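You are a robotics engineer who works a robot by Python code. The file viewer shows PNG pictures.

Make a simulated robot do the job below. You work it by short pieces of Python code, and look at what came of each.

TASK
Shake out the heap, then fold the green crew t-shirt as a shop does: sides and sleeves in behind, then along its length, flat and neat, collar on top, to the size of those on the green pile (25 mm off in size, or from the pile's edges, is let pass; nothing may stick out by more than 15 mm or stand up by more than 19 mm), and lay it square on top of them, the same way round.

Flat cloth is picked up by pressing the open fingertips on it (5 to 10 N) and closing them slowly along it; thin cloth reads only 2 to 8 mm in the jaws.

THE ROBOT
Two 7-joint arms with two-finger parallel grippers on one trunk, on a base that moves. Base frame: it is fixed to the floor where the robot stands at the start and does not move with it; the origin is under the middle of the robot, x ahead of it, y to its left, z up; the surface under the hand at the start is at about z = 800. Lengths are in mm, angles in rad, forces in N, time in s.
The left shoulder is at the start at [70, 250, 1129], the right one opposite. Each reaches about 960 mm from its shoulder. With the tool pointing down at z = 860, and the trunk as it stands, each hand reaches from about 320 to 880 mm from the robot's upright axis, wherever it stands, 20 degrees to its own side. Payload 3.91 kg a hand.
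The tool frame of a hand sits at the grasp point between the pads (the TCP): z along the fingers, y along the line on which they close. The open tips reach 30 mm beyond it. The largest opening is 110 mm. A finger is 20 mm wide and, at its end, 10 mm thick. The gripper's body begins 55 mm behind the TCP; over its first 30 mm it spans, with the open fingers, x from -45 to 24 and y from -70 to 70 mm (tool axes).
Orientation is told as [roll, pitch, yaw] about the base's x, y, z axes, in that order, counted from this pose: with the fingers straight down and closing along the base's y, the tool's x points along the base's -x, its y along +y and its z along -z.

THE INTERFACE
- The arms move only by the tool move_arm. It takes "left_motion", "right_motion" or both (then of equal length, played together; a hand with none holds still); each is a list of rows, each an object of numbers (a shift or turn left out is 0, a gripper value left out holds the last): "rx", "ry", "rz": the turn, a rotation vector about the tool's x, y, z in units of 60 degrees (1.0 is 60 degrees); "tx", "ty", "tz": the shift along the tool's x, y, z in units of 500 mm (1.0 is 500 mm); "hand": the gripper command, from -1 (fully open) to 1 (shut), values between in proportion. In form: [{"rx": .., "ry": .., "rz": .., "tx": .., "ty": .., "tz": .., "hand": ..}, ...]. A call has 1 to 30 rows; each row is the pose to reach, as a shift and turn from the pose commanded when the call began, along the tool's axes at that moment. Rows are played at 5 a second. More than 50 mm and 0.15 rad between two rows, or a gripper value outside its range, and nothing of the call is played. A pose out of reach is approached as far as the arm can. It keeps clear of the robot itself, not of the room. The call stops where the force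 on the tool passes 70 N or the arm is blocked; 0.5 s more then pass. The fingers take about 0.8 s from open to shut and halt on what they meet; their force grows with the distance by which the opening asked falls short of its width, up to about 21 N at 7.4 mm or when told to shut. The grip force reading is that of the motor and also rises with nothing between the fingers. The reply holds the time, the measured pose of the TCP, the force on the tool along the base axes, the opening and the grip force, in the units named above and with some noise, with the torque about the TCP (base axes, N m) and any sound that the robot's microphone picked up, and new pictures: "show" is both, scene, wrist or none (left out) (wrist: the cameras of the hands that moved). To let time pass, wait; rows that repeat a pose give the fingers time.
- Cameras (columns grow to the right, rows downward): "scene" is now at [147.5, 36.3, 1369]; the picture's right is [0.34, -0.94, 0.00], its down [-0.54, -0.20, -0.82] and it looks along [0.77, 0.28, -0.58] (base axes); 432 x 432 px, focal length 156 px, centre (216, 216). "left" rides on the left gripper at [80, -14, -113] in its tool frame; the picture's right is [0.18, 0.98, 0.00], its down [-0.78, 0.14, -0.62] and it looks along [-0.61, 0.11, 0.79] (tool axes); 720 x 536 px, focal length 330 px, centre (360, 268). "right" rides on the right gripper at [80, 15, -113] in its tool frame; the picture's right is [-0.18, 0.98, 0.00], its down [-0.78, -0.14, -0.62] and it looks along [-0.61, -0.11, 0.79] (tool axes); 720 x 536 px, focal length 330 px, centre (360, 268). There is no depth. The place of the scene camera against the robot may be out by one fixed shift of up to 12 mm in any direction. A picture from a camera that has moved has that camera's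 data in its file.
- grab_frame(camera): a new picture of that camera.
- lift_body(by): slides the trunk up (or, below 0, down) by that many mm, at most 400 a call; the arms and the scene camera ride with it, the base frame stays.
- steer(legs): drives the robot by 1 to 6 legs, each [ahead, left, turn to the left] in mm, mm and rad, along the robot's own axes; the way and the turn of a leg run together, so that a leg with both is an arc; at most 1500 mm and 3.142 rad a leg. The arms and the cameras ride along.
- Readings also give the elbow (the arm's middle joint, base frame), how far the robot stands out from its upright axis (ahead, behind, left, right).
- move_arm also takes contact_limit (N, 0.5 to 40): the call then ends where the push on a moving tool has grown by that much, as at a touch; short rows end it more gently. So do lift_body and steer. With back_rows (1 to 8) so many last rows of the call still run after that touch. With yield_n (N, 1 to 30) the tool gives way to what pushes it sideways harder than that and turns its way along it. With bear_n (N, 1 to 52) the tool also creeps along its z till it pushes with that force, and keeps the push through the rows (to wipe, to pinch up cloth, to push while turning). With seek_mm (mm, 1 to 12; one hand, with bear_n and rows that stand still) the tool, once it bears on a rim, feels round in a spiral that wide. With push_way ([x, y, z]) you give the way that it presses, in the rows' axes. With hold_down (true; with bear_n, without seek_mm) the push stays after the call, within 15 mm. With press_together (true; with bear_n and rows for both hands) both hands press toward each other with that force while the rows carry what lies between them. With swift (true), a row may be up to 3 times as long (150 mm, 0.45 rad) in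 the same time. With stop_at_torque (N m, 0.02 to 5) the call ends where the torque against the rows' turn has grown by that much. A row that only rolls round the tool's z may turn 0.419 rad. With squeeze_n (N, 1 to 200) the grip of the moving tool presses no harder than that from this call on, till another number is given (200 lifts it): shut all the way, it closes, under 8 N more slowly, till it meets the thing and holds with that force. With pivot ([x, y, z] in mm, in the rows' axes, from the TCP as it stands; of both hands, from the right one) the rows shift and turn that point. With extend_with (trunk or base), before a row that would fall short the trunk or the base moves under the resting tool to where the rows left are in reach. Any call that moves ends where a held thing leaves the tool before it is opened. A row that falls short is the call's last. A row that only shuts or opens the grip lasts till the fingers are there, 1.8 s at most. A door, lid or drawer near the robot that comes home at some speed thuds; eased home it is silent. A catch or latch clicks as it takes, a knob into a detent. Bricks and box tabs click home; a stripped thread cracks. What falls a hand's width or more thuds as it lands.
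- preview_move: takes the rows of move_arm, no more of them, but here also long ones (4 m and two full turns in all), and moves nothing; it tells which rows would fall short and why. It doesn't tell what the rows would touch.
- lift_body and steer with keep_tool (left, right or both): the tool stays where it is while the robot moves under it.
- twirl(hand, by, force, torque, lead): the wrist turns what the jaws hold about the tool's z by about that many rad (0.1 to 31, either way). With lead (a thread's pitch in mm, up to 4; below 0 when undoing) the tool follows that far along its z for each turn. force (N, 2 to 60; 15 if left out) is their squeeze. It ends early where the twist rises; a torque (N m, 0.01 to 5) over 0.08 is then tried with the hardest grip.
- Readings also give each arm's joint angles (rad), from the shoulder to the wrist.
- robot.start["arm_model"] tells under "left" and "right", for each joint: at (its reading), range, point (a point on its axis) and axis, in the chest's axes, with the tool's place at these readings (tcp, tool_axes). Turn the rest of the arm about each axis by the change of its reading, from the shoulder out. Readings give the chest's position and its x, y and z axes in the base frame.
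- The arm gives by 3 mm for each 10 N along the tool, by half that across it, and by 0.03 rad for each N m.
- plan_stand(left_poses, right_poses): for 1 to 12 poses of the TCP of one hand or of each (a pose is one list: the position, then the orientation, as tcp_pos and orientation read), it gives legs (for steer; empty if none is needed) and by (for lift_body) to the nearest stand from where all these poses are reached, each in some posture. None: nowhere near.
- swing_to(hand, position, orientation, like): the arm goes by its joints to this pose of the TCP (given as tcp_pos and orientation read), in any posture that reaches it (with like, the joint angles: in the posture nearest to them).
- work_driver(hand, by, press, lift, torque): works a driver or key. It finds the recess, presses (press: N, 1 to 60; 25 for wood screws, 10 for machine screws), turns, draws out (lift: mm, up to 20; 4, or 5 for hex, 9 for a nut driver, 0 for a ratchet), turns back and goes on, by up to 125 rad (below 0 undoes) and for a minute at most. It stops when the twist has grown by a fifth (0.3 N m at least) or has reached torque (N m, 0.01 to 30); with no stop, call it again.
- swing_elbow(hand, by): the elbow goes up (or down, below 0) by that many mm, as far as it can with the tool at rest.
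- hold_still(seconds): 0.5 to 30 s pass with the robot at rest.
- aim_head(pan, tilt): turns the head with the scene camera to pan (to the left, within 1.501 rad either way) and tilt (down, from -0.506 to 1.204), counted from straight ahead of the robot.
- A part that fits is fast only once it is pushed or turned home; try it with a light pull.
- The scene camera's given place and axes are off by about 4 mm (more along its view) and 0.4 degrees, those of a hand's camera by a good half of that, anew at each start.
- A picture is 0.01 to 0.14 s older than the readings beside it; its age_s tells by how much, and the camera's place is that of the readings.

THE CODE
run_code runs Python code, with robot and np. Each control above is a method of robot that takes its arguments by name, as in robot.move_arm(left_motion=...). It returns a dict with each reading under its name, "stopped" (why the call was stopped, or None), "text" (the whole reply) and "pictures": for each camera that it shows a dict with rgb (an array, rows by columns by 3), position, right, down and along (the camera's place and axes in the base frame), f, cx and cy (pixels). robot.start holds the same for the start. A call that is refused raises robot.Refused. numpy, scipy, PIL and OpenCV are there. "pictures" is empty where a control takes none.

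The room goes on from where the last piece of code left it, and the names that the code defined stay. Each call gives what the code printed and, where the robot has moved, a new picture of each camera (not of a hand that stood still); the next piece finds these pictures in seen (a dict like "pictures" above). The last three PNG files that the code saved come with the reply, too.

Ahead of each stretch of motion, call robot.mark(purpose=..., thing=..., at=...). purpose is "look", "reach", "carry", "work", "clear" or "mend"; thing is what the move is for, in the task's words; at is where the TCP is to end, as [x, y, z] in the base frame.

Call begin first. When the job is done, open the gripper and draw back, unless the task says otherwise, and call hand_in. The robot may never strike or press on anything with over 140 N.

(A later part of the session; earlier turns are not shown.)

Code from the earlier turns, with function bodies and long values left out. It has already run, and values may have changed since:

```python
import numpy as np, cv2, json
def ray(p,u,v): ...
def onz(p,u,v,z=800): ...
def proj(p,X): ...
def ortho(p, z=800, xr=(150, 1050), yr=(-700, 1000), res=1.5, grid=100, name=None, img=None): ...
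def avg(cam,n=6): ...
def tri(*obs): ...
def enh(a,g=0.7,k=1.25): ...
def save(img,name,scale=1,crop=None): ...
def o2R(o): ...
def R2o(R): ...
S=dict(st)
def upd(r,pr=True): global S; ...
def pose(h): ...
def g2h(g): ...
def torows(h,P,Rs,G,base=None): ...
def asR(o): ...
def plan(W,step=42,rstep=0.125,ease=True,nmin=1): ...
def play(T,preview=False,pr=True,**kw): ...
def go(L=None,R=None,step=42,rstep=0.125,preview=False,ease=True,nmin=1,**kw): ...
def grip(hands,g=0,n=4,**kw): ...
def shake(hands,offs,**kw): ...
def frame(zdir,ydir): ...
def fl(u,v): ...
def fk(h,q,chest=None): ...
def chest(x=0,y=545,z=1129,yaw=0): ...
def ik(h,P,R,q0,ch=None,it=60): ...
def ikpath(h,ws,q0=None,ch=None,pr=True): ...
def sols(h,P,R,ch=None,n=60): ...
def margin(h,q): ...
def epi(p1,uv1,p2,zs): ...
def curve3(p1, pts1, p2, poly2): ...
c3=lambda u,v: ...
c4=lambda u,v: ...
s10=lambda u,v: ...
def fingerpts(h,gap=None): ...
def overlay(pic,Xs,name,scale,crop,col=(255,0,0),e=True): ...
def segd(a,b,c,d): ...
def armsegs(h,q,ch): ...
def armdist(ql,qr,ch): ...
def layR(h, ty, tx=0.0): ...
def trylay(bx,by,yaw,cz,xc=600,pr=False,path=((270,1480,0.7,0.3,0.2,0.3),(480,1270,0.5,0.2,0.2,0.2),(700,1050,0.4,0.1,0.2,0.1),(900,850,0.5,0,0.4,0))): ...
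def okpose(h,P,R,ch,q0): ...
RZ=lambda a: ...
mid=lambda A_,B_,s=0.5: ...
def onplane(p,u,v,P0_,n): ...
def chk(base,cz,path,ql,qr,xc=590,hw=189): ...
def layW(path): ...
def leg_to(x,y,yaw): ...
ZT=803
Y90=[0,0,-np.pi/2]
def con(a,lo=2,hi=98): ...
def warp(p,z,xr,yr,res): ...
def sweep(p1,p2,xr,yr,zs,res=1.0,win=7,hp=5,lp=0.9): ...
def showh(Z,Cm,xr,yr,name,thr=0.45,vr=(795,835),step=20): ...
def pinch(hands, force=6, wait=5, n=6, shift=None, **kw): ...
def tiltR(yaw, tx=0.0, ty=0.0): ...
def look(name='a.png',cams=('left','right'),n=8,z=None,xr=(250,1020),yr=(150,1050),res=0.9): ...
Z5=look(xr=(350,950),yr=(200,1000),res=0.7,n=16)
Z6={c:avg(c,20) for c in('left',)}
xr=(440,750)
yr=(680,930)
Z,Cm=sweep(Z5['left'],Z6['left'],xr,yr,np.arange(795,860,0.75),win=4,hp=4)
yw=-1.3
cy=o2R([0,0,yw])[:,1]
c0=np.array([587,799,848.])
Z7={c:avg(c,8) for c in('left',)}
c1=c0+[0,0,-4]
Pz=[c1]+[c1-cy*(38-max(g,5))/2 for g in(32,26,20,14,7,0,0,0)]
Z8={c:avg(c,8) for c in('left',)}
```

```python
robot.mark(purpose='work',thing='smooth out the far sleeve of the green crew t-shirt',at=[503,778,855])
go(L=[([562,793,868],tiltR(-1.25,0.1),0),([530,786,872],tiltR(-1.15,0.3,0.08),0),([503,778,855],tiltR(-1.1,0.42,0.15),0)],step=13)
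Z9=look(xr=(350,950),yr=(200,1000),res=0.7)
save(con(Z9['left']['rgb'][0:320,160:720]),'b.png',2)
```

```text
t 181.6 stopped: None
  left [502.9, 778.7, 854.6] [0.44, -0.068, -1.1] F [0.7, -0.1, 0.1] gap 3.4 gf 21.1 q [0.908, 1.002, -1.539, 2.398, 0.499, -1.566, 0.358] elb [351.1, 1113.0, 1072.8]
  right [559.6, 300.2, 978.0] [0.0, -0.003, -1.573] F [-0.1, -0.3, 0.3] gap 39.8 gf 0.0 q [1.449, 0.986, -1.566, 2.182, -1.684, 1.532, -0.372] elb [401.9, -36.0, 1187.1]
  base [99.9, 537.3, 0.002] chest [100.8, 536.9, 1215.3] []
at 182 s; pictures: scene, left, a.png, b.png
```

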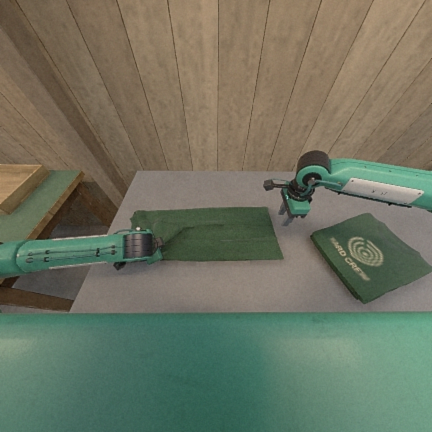

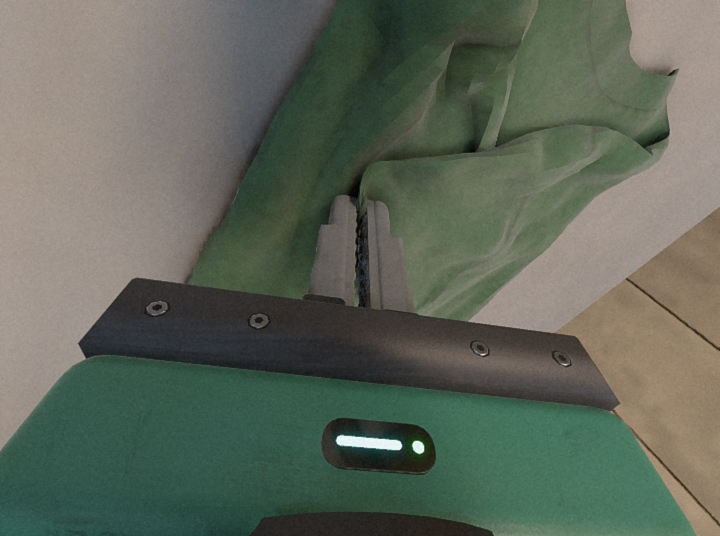

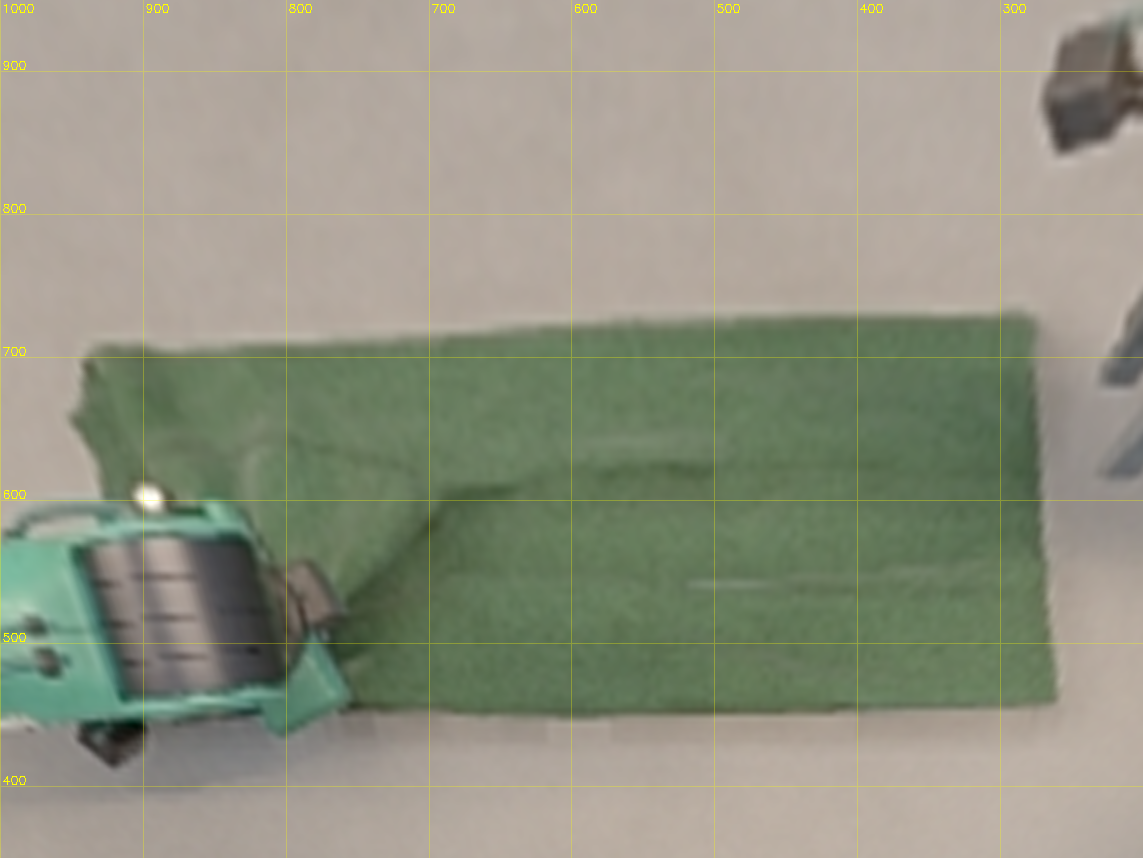

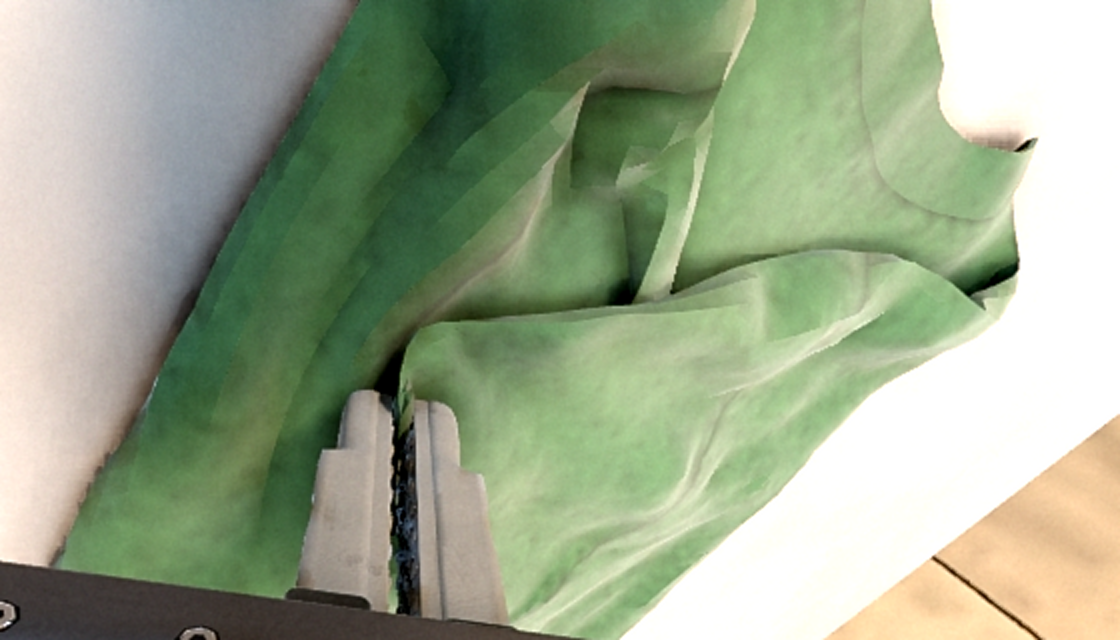

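```python
robot.mark(purpose='mend',thing='far fold of the green crew t-shirt',at=[530,783,850])
go(L=[([530,783,850],tiltR(-1.1,0.42,0.15),0)],step=8)
Za=look(xr=(350,950),yr=(200,1000),res=0.7)
save(con(Za['left']['rgb'][0:320,160:720]),'b.png',2)
```

```text
t 183.6 stopped: None
  left [530.3, 783.1, 849.9] [0.433, -0.073, -1.099] F [-0.1, -0.4, 0.5] gap 3.4 gf 21.2 q [0.925, 0.998, -1.515, 2.327, 0.541, -1.51, 0.307] elb [355.1, 1112.1, 1075.9]
  right [559.4, 300.3, 978.1] [0.0, -0.003, -1.573] F [-0.2, -0.4, 0.3] gap 39.8 gf 0.1 q [1.449, 0.986, -1.566, 2.182, -1.684, 1.532, -0.372] elb [401.9, -36.0, 1187.1]
  base [99.9, 537.3, 0.002] chest [100.7, 537.0, 1215.3] []
at 184 s; pictures: scene, left, a.png, b.png
```

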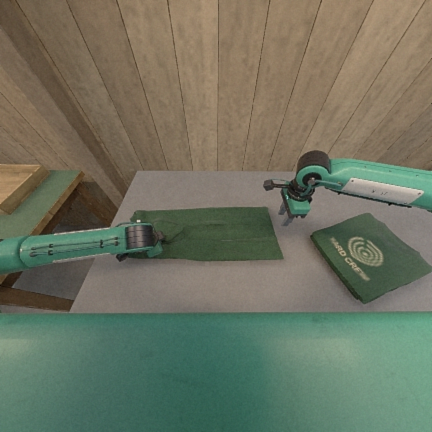

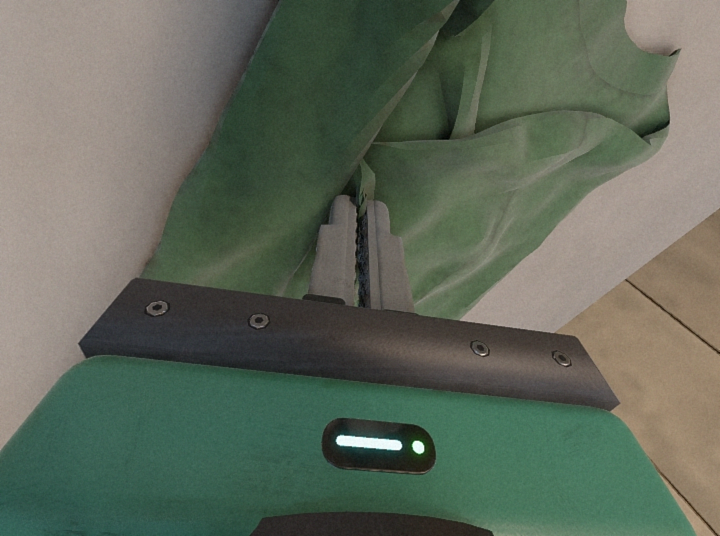

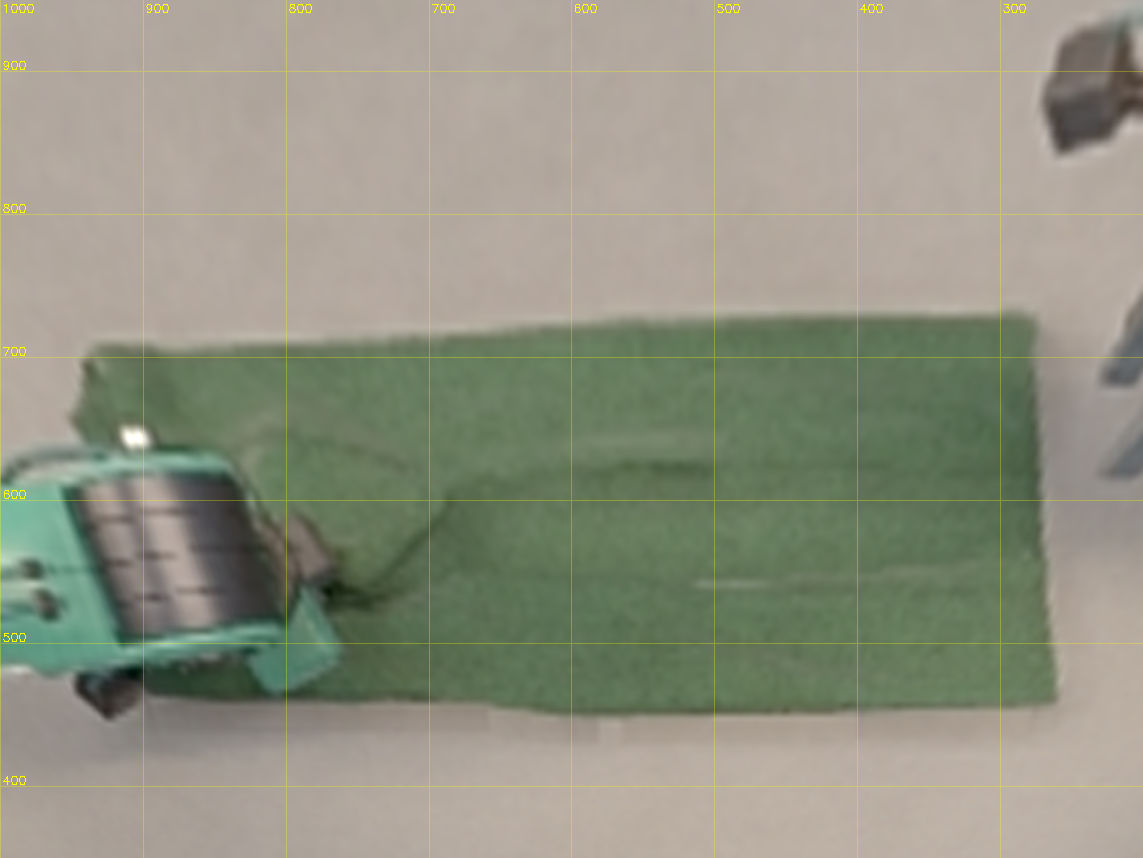

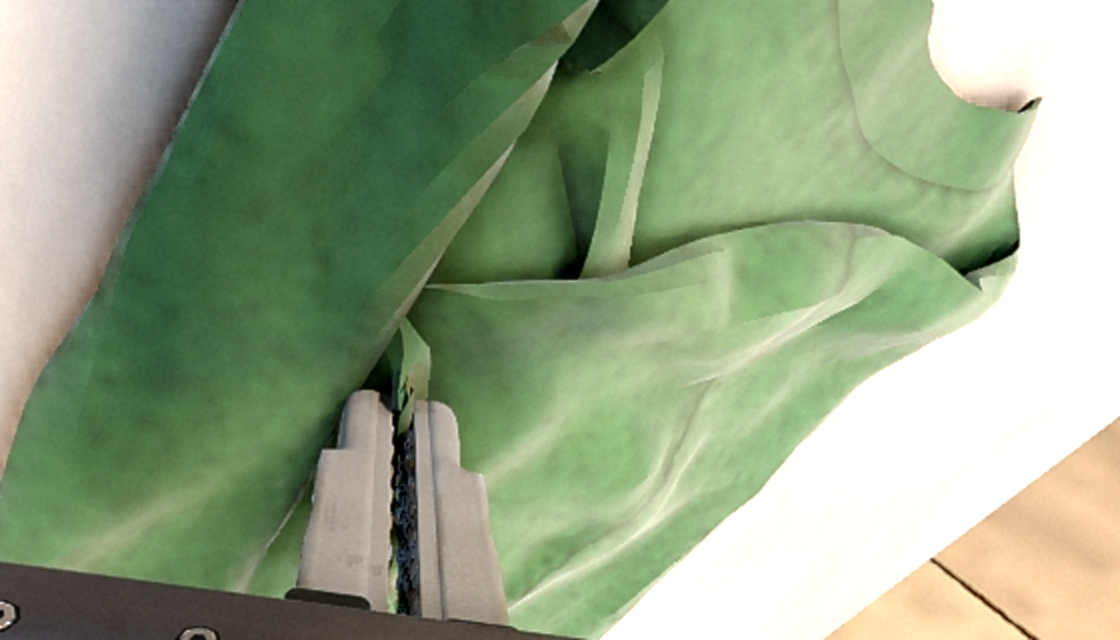

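```python
Rt_=tiltR(-1.1,0.42,0.15)
robot.mark(purpose='mend',thing='near fold of the green crew t-shirt',at=[495,783,853])
Pz=np.array([[525,782,850],[518,781,850],[512,780,850],[510,780,851],[507,781,852],[501,782,853],[495,783,853.]])
play({'left':(Pz,np.array([Rt_]*7),np.array([0,0,0,14,26,26,26.]))})
robot.mark(purpose='clear',thing='green crew t-shirt',at=[560,850,1000])
go(L=[([483,780,895],tiltR(-1.15,0.35,0.1),26),([555,850,1000],Y90,26)],step=30)
Zb=look(xr=(350,950),yr=(200,1000),res=0.7,n=16)
ortho(Zb['left'],z=ZT+14,xr=(420,780),yr=(600,980),res=0.4,grid=50,img=con(Zb['left']['rgb']),name='b.png');
```

```text
t 185.3 stopped: None
  left [494.4, 782.4, 852.7] [0.433, -0.064, -1.102] F [0.0, -0.3, 0.2] gap 26.3 gf 0.2 q [0.887, 1.019, -1.534, 2.412, 0.489, -1.562, 0.354] elb [344.2, 1116.9, 1072.8]
  right [559.3, 300.3, 978.1] [0.0, -0.003, -1.573] F [0.0, -0.3, 0.3] gap 39.8 gf 0.0 q [1.449, 0.986, -1.566, 2.182, -1.684, 1.532, -0.374] elb [401.9, -36.0, 1187.1]
  base [99.9, 537.3, 0.002] chest [100.5, 537.0, 1215.3] []
t 187.5 stopped: None
  left [554.7, 850.3, 1000.3] [0.001, -0.002, -1.571] F [0.0, 0.1, 0.1] gap 26.3 gf 0.0 q [1.26, 1.178, -1.283, 2.19, 1.471, -1.632, -0.578] elb [331.8, 1148.9, 1168.9]
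  right [559.4, 300.5, 978.2] [0.0, -0.003, -1.573] F [-0.3, 0.0, 0.4] gap 39.8 gf 0.0 q [1.447, 0.986, -1.566, 2.182, -1.688, 1.531, -0.372] elb [401.9, -36.0, 1187.1]
  base [99.9, 537.3, 0.002] chest [101.0, 537.5, 1216.0] []
at 188 s; pictures: scene, left, a.png, b.png
```

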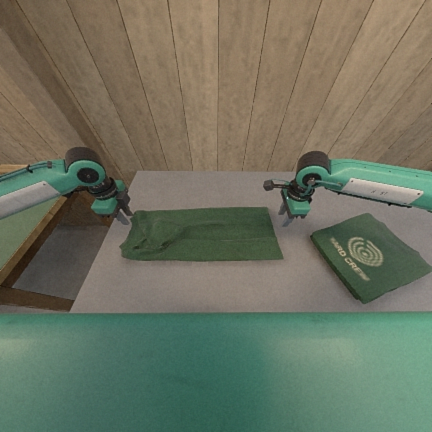

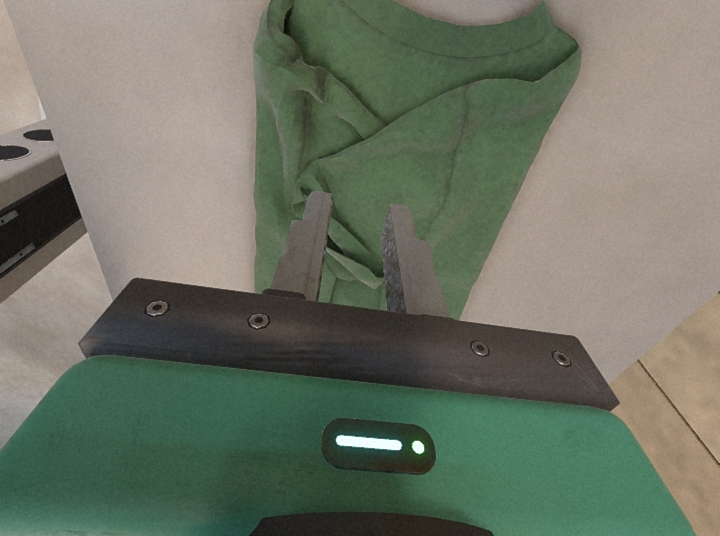

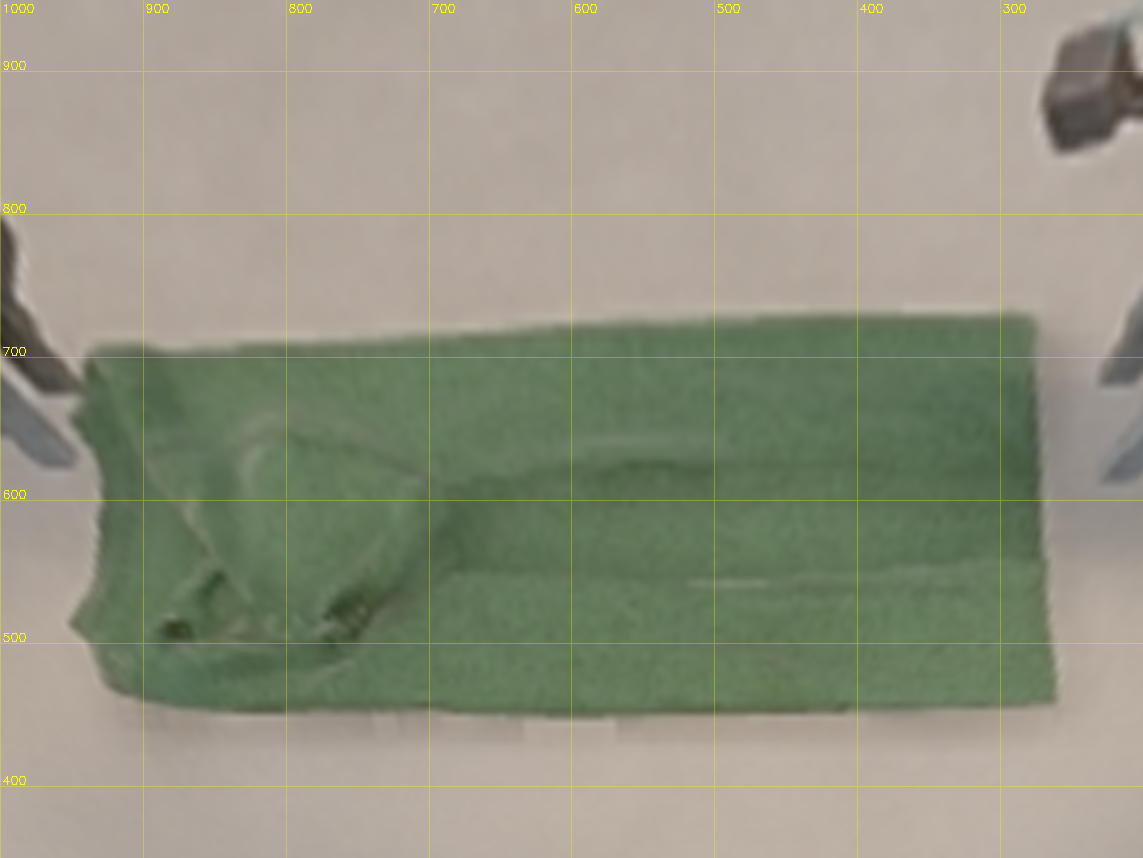

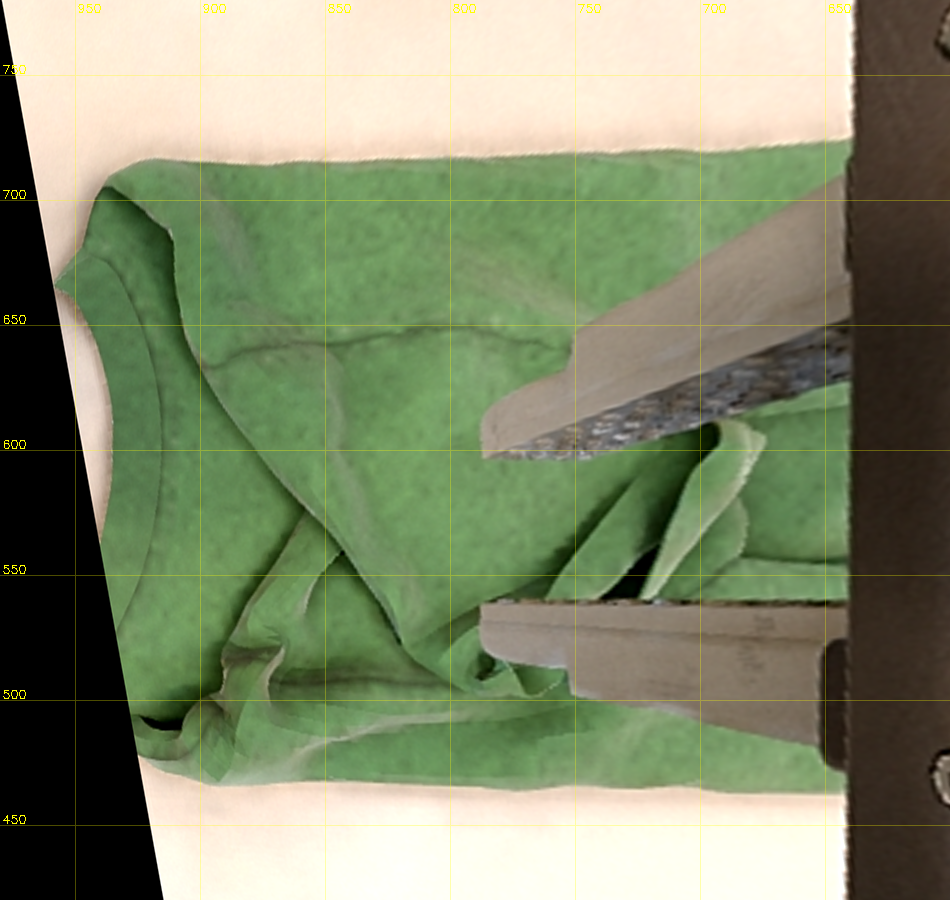

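```python
robot.mark(purpose='work',thing='smooth the far side of the green crew t-shirt outward',at=[708,820,843])
go(L=[([660,825,900],[0,0,-0.3],100),([672,820,858],[0,0,0],100)],step=35)
go(L=[([674,820,843],[0,0,0],100),([708,820,843],[0,0,0],100)],step=7)
Zc=look(xr=(350,950),yr=(200,1000),res=0.7,n=8)
```

```text
t 190.7 stopped: None
  left [673.0, 820.1, 857.7] [0.0, -0.003, 0.002] F [0.2, -0.2, 0.5] gap 100.1 gf 0.0 q [1.084, 0.876, -1.342, 1.735, 1.239, -1.468, 0.843] elb [410.0, 1082.1, 1093.0]
  right [559.5, 300.3, 978.1] [0.0, -0.003, -1.573] F [0.0, -0.1, 0.1] gap 39.8 gf 0.0 q [1.449, 0.988, -1.566, 2.183, -1.686, 1.532, -0.372] elb [401.9, -36.0, 1187.1]
  base [99.9, 537.3, 0.002] chest [101.7, 537.2, 1215.5] []
t 192.9 stopped: None
  left [707.6, 820.2, 844.1] [0.0, -0.004, -0.002] F [-0.3, 0.2, 0.1] gap 100.1 gf 0.2 q [1.086, 0.808, -1.335, 1.597, 1.234, -1.454, 0.77] elb [426.9, 1062.0, 1085.0]
  right [559.5, 300.3, 978.1] [0.0, -0.003, -1.573] F [-0.2, 0.0, 0.1] gap 39.8 gf 0.1 q [1.449, 0.988, -1.566, 2.183, -1.686, 1.532, -0.372] elb [401.9, -36.0, 1187.1]
  base [99.9, 537.3, 0.002] chest [101.8, 537.2, 1215.5] []
at 193 s; pictures: scene, left, a.png
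```

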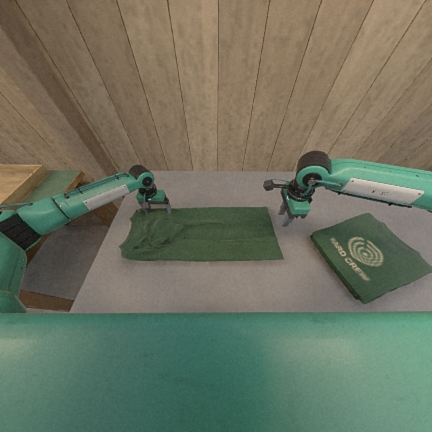

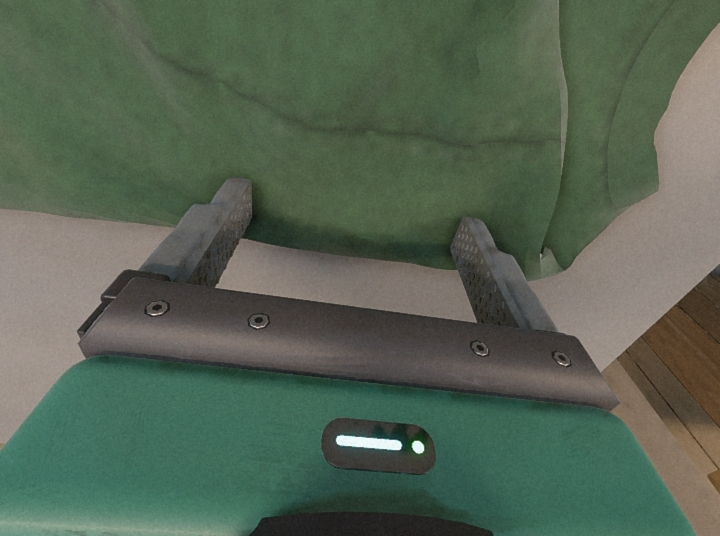

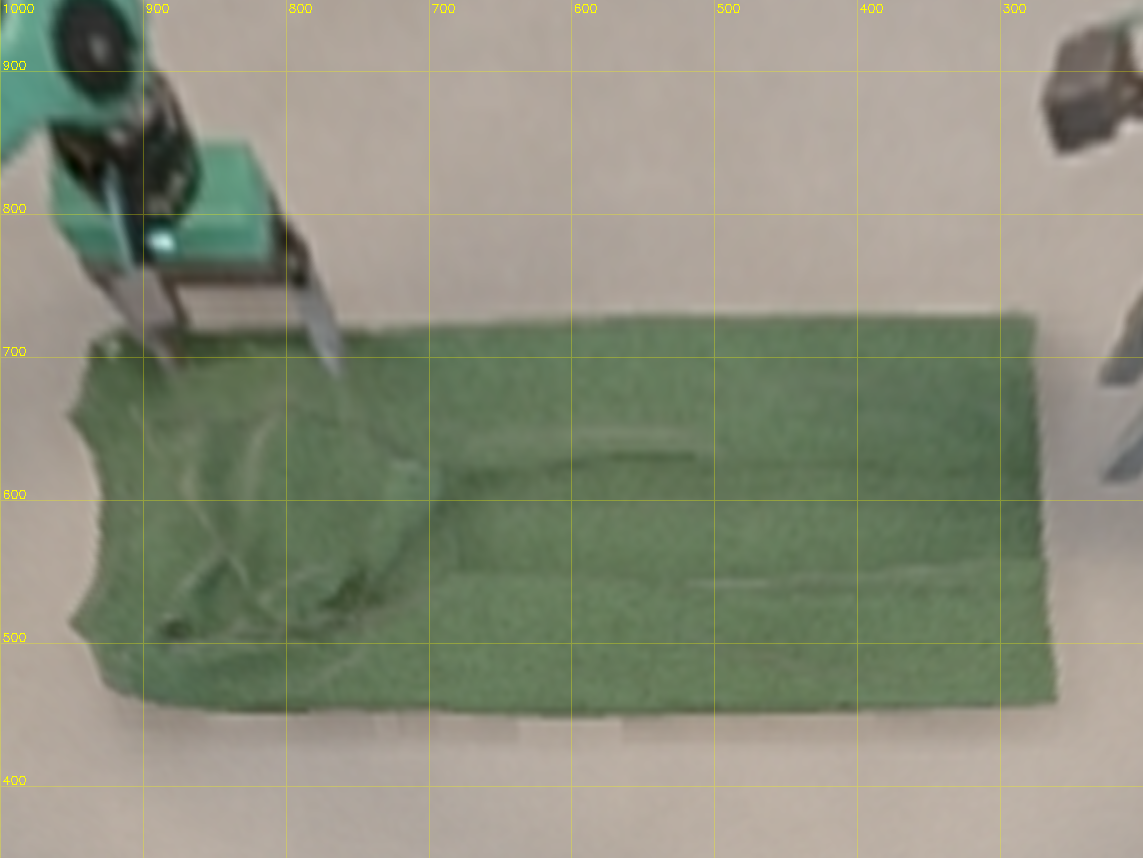

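```python
go(L=[([720,820,842],[0,0,0],100)],step=6)
robot.mark(purpose='reach',thing='bunched near shoulder of the green crew t-shirt',at=[520,830,960])
go(L=[([716,820,885],[0,0,0],100),([620,826,945],[0,0,0],96),([545,830,960],[0,0,0],92)],step=35)
Zd=look(xr=(350,950),yr=(200,1000),res=0.7,n=16)
ortho(Zd['left'],z=ZT+16,xr=(420,780),yr=(600,980),res=0.4,grid=50,img=con(Zd['left']['rgb']),name='b.png');
```

```text
t 194.0 stopped: None
  left [720.1, 820.3, 841.8] [0.0, 0.007, -0.002] F [-0.4, 0.1, 0.2] gap 100.1 gf 0.1 q [1.093, 0.782, -1.333, 1.543, 1.243, -1.459, 0.742] elb [433.9, 1054.9, 1083.0]
  right [559.5, 300.2, 978.0] [0.0, -0.003, -1.573] F [0.0, -0.2, 0.2] gap 39.8 gf 0.1 q [1.449, 0.988, -1.566, 2.183, -1.686, 1.532, -0.372] elb [401.9, -36.0, 1187.1]
  base [99.9, 537.3, 0.002] chest [101.8, 537.1, 1215.5] []
t 196.2 stopped: None
  left [544.3, 829.0, 959.7] [0.004, -0.003, 0.006] F [0.2, -0.1, 0.2] gap 91.3 gf 0.1 q [1.14, 1.131, -1.269, 2.217, 1.365, -1.604, 1.063] elb [340.9, 1140.9, 1143.0]
  right [559.7, 300.5, 978.0] [0.0, -0.003, -1.573] F [-0.1, -0.2, 0.4] gap 39.8 gf 0.1 q [1.449, 0.986, -1.566, 2.182, -1.686, 1.532, -0.372] elb [401.9, -36.0, 1187.1]
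  base [99.9, 537.3, 0.002] chest [101.3, 537.4, 1215.8] []
at 196 s; pictures: scene, left, a.png, b.png
```

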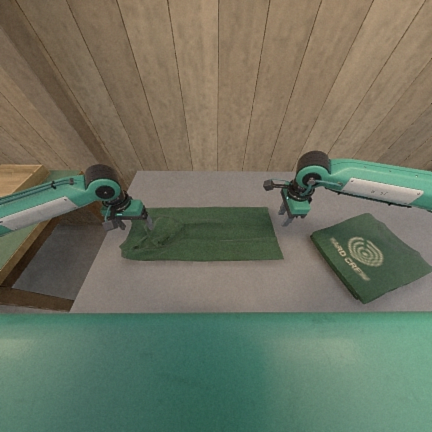

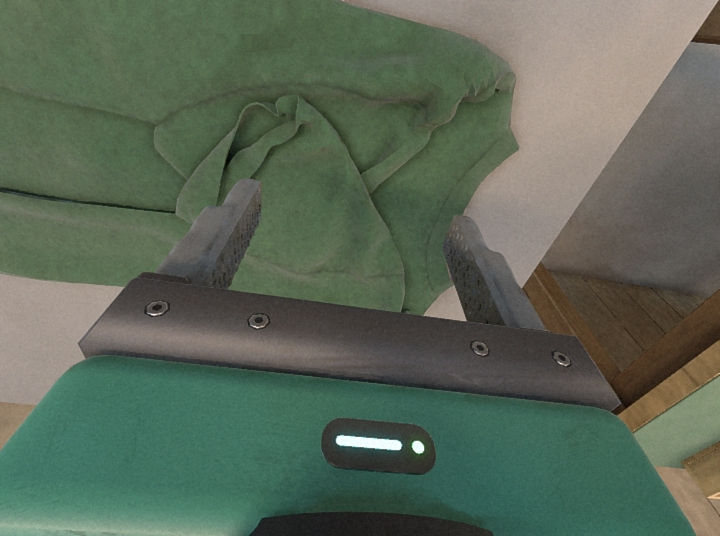

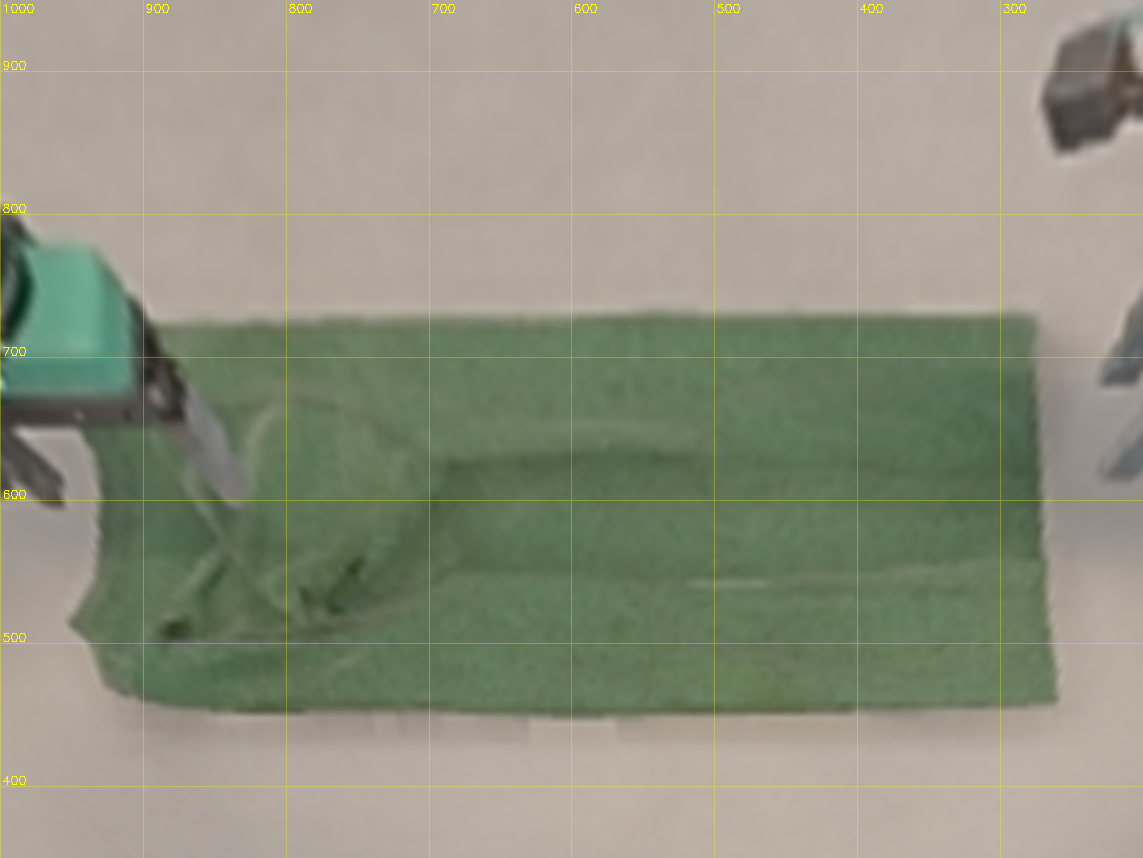

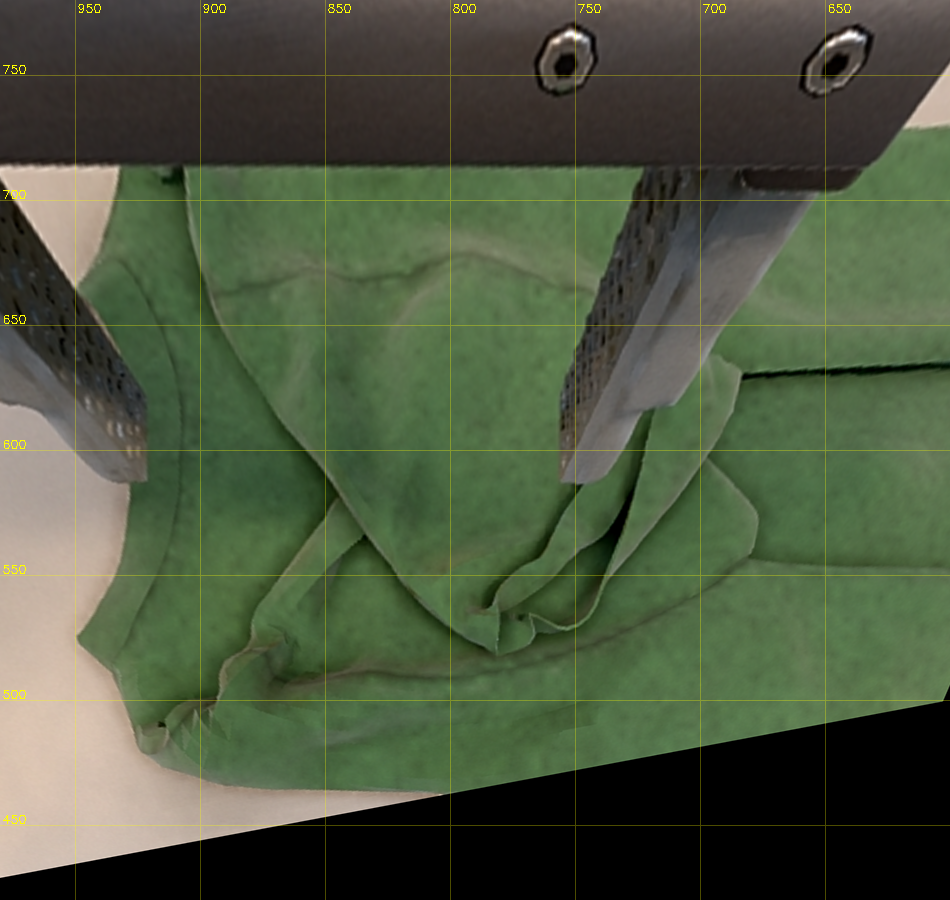

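```python
robot.mark(purpose='work',thing='smooth the near shoulder of the green crew t-shirt outward',at=[474,840,843])
go(L=[([503,840,885],[0,0,0],88)],step=30)
go(L=[([497,840,848],[0,0,0],88),([474,840,842],[0,0,0],88)],step=8)
robot.mark(purpose='clear',thing='green crew t-shirt',at=[530,830,960])
go(L=[([474,840,880],[0,0,0],88),([520,830,970],[0,0,0],88)],step=35)
Ze=look(xr=(350,950),yr=(200,1000),res=0.7,n=16)
ortho(Ze['left'],z=ZT+16,xr=(420,780),yr=(600,980),res=0.4,grid=50,img=con(Ze['left']['rgb']),name='b.png');
```

```text
t 197.6 stopped: None
  left [502.9, 840.3, 884.2] [0.004, -0.004, -0.002] F [0.0, 0.2, 0.2] gap 88.1 gf 0.2 q [0.974, 1.196, -1.347, 2.265, 1.185, -1.452, 1.068] elb [307.2, 1152.1, 1127.0]
  right [559.5, 300.5, 978.1] [0.0, -0.003, -1.573] F [-0.1, -0.2, 0.4] gap 39.8 gf 0.1 q [1.449, 0.986, -1.566, 2.182, -1.686, 1.532, -0.374] elb [401.9, -36.0, 1187.1]
  base [99.9, 537.3, 0.002] chest [100.7, 537.4, 1215.7] []
t 199.7 stopped: None
  left [474.2, 839.2, 842.9] [-0.002, 0.002, -0.003] F [0.5, 0.1, 0.2] gap 88.1 gf 0.1 q [0.874, 1.208, -1.393, 2.283, 1.073, -1.372, 1.1] elb [293.0, 1154.0, 1116.0]
  right [559.4, 300.4, 978.1] [0.0, -0.003, -1.573] F [-0.2, -0.2, 0.5] gap 39.8 gf 0.1 q [1.449, 0.986, -1.566, 2.182, -1.686, 1.532, -0.374] elb [401.9, -36.0, 1187.1]
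  base [99.9, 537.3, 0.002] chest [100.5, 537.4, 1215.7] []
t 201.3 stopped: None
  left [519.9, 831.0, 970.5] [-0.003, 0.005, -0.003] F [0.1, -0.2, -0.3] gap 88.1 gf 0.0 q [1.131, 1.175, -1.244, 2.286, 1.396, -1.614, 1.079] elb [325.9, 1148.9, 1147.9]
  right [559.4, 300.5, 978.1] [0.0, -0.003, -1.573] F [-0.3, -0.4, 0.2] gap 39.8 gf 0.1 q [1.449, 0.986, -1.566, 2.182, -1.684, 1.532, -0.372] elb [401.9, -36.0, 1187.1]
  base [99.9, 537.3, 0.002] chest [100.9, 537.4, 1215.1] []
at 201 s; pictures: scene, left, a.png, b.png
```

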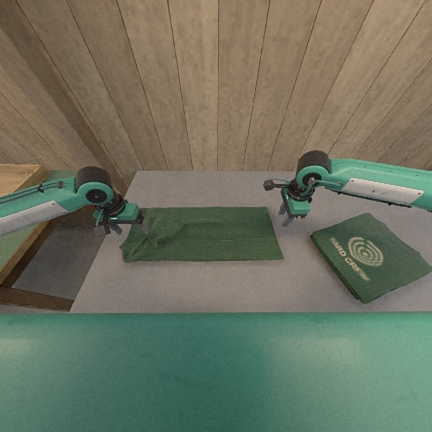

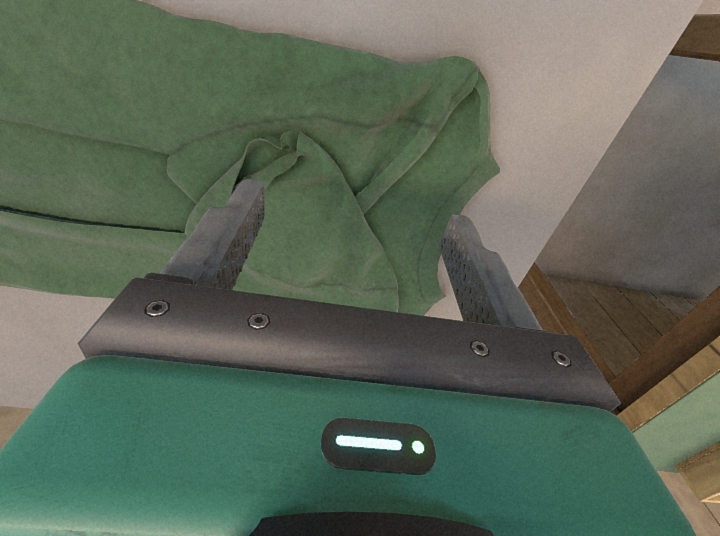

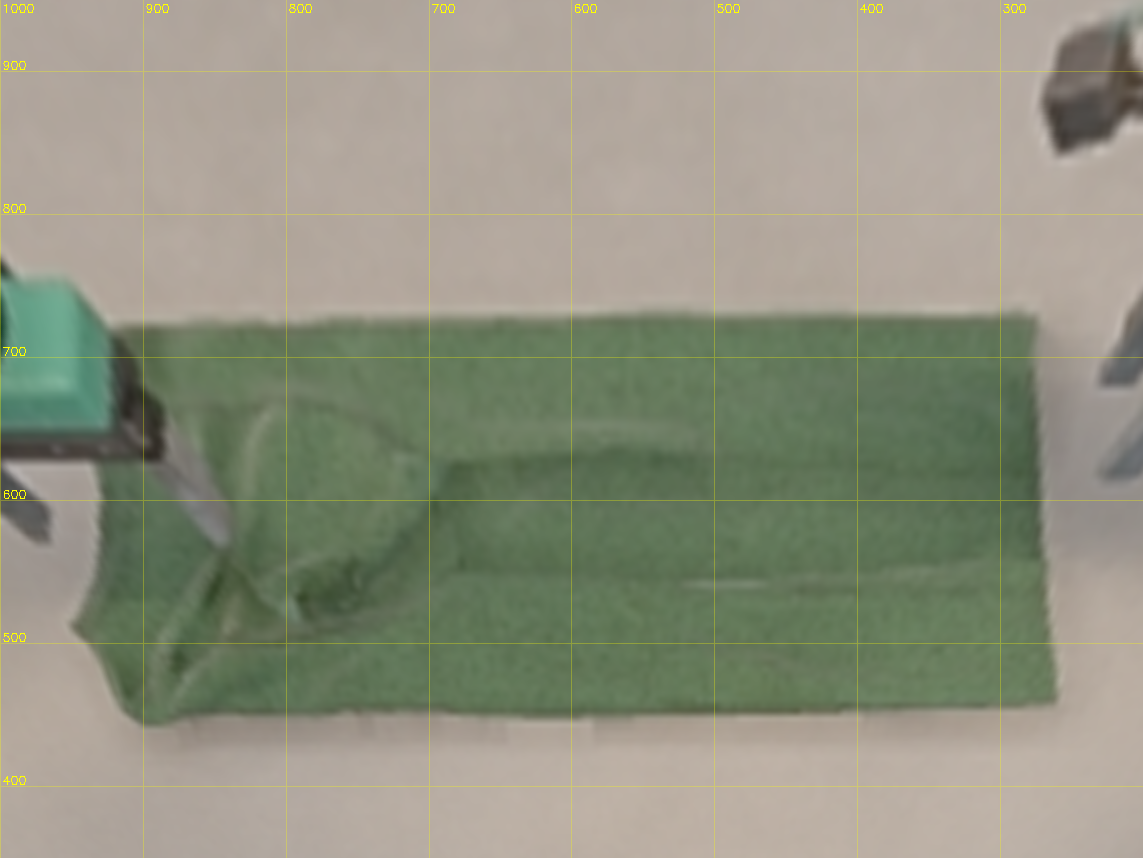

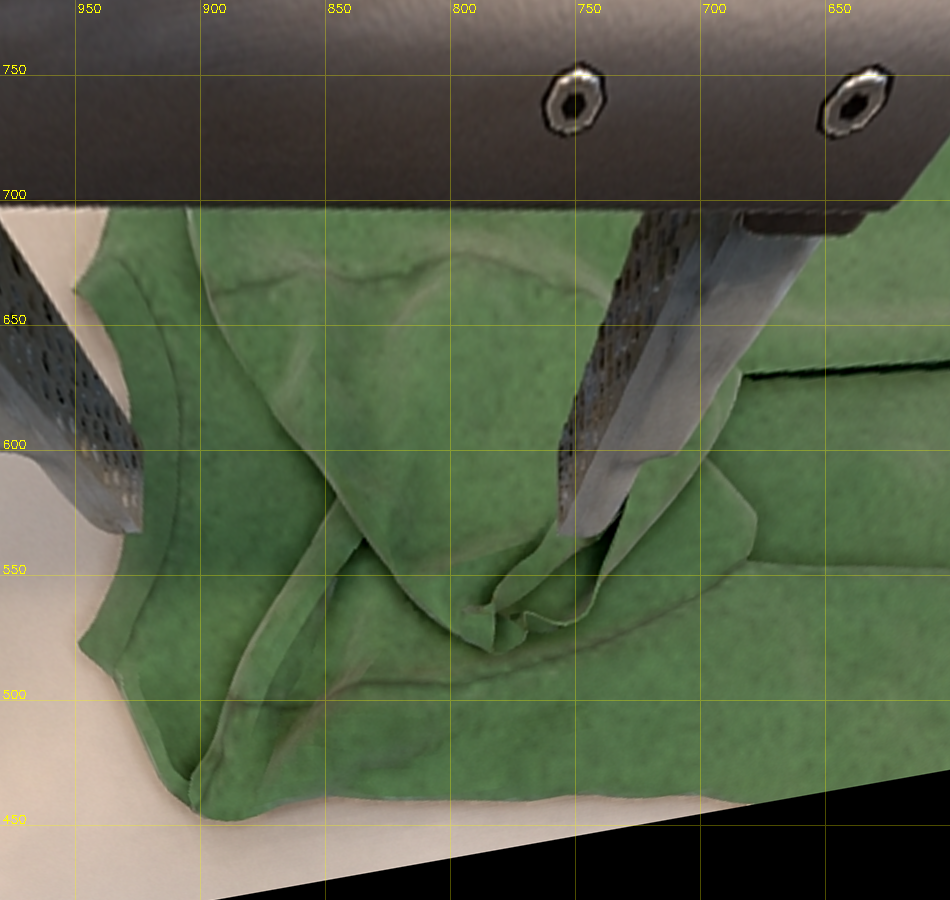

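```python
xr=(470,620); yr=(690,900)
Z,Cm=sweep(Zd['left'],Ze['left'],xr,yr,np.arange(795,860,0.75),win=2.5,hp=3,res=0.7,lp=0.6); showh(Z,Cm,xr,yr,'a.png',vr=(800,850),thr=0.6,step=10)
save(con(np.hstack([Zd['left']['rgb'][80:230,160:330],Ze['left']['rgb'][110:260,160:330]])),'b.png',3.5)
def Rh(h,yaw,ty=0.,tx=0.): return tiltR(yaw,tx,ty)
QLc=np.array(S['left_joint angles']); QRa=np.array([1.5,0.4,-1.6,1.8,-1.5,1.5,-1.9]); QRb=np.array([1.5,0.4,-1.6,1.8,-1.5,1.5,1.2])
for bx,yaw in((100,0),(60,-0.2),(60,-0.4),(20,-0.3),(20,-0.5),(-30,-0.4),(-30,-0.6)):
  for z,tl in((840,0),(840,-0.4),(1030,-0.2)):
    ch=chest(bx,600,1216,yaw); s=''
    for dy in range(-600,401,50):
        a_,ql,_=okpose('left',[706,600+dy,z],Rh('left',0,tl),ch,QLc); b_,qr,_=okpose('right',[482,600+dy,z],Rh('right',np.pi,tl),ch,QRb)
        s+=('#' if armdist(ql,qr,ch)>150 else 'c') if a_ and b_ else 'l' if a_ else 'r' if b_ else '.'
    print('%4d %4.1f %4d %4.1f'%(bx,yaw,z,tl),s[:12],s[12],s[13:])
```

```text
100  0.0  840  0.0 rrrrrrrr#### # #####lll
 100  0.0  840 -0.4 rrrrrrr##### # ###cllll
 100  0.0 1030 -0.2 rrrrrrr##### # ####llll
  60 -0.2  840  0.0 rrrrrrr##### # ####llll
  60 -0.2  840 -0.4 rrrrr####### # ##llllll
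  60 -0.2 1030 -0.2 rrrrr####### # ###lllll
  60 -0.4  840  0.0 rrrrr####### # ##llllll
  60 -0.4  840 -0.4 rrrr######## # #lllllll
  60 -0.4 1030 -0.2 rrrr######## # #lllllll
  20 -0.3  840  0.0 rrrrrrr##### # ###lllll
  20 -0.3  840 -0.4 rrrrr####### # #lllllll
  20 -0.3 1030 -0.2 rrrrr####### # ##llllll
  20 -0.5  840  0.0 rrrrr####### # #lllllll
  20 -0.5  840 -0.4 rrrr######## l llllllll
  20 -0.5 1030 -0.2 rrrr######## # llllllll
 -30 -0.4  840  0.0 rrrrrrr##### # #lllllll
 -30 -0.4  840 -0.4 rrrrrr###### # llllllll
 -30 -0.4 1030 -0.2 rrrrr####### # #lllllll
 -30 -0.6  840  0.0 rrrrr####### l llllllll
 -30 -0.6  840 -0.4 rrrr#######l l llllllll
 -30 -0.6 1030 -0.2 rrrr######## l llllllll
at 201 s; pictures: a.png, b.png
```

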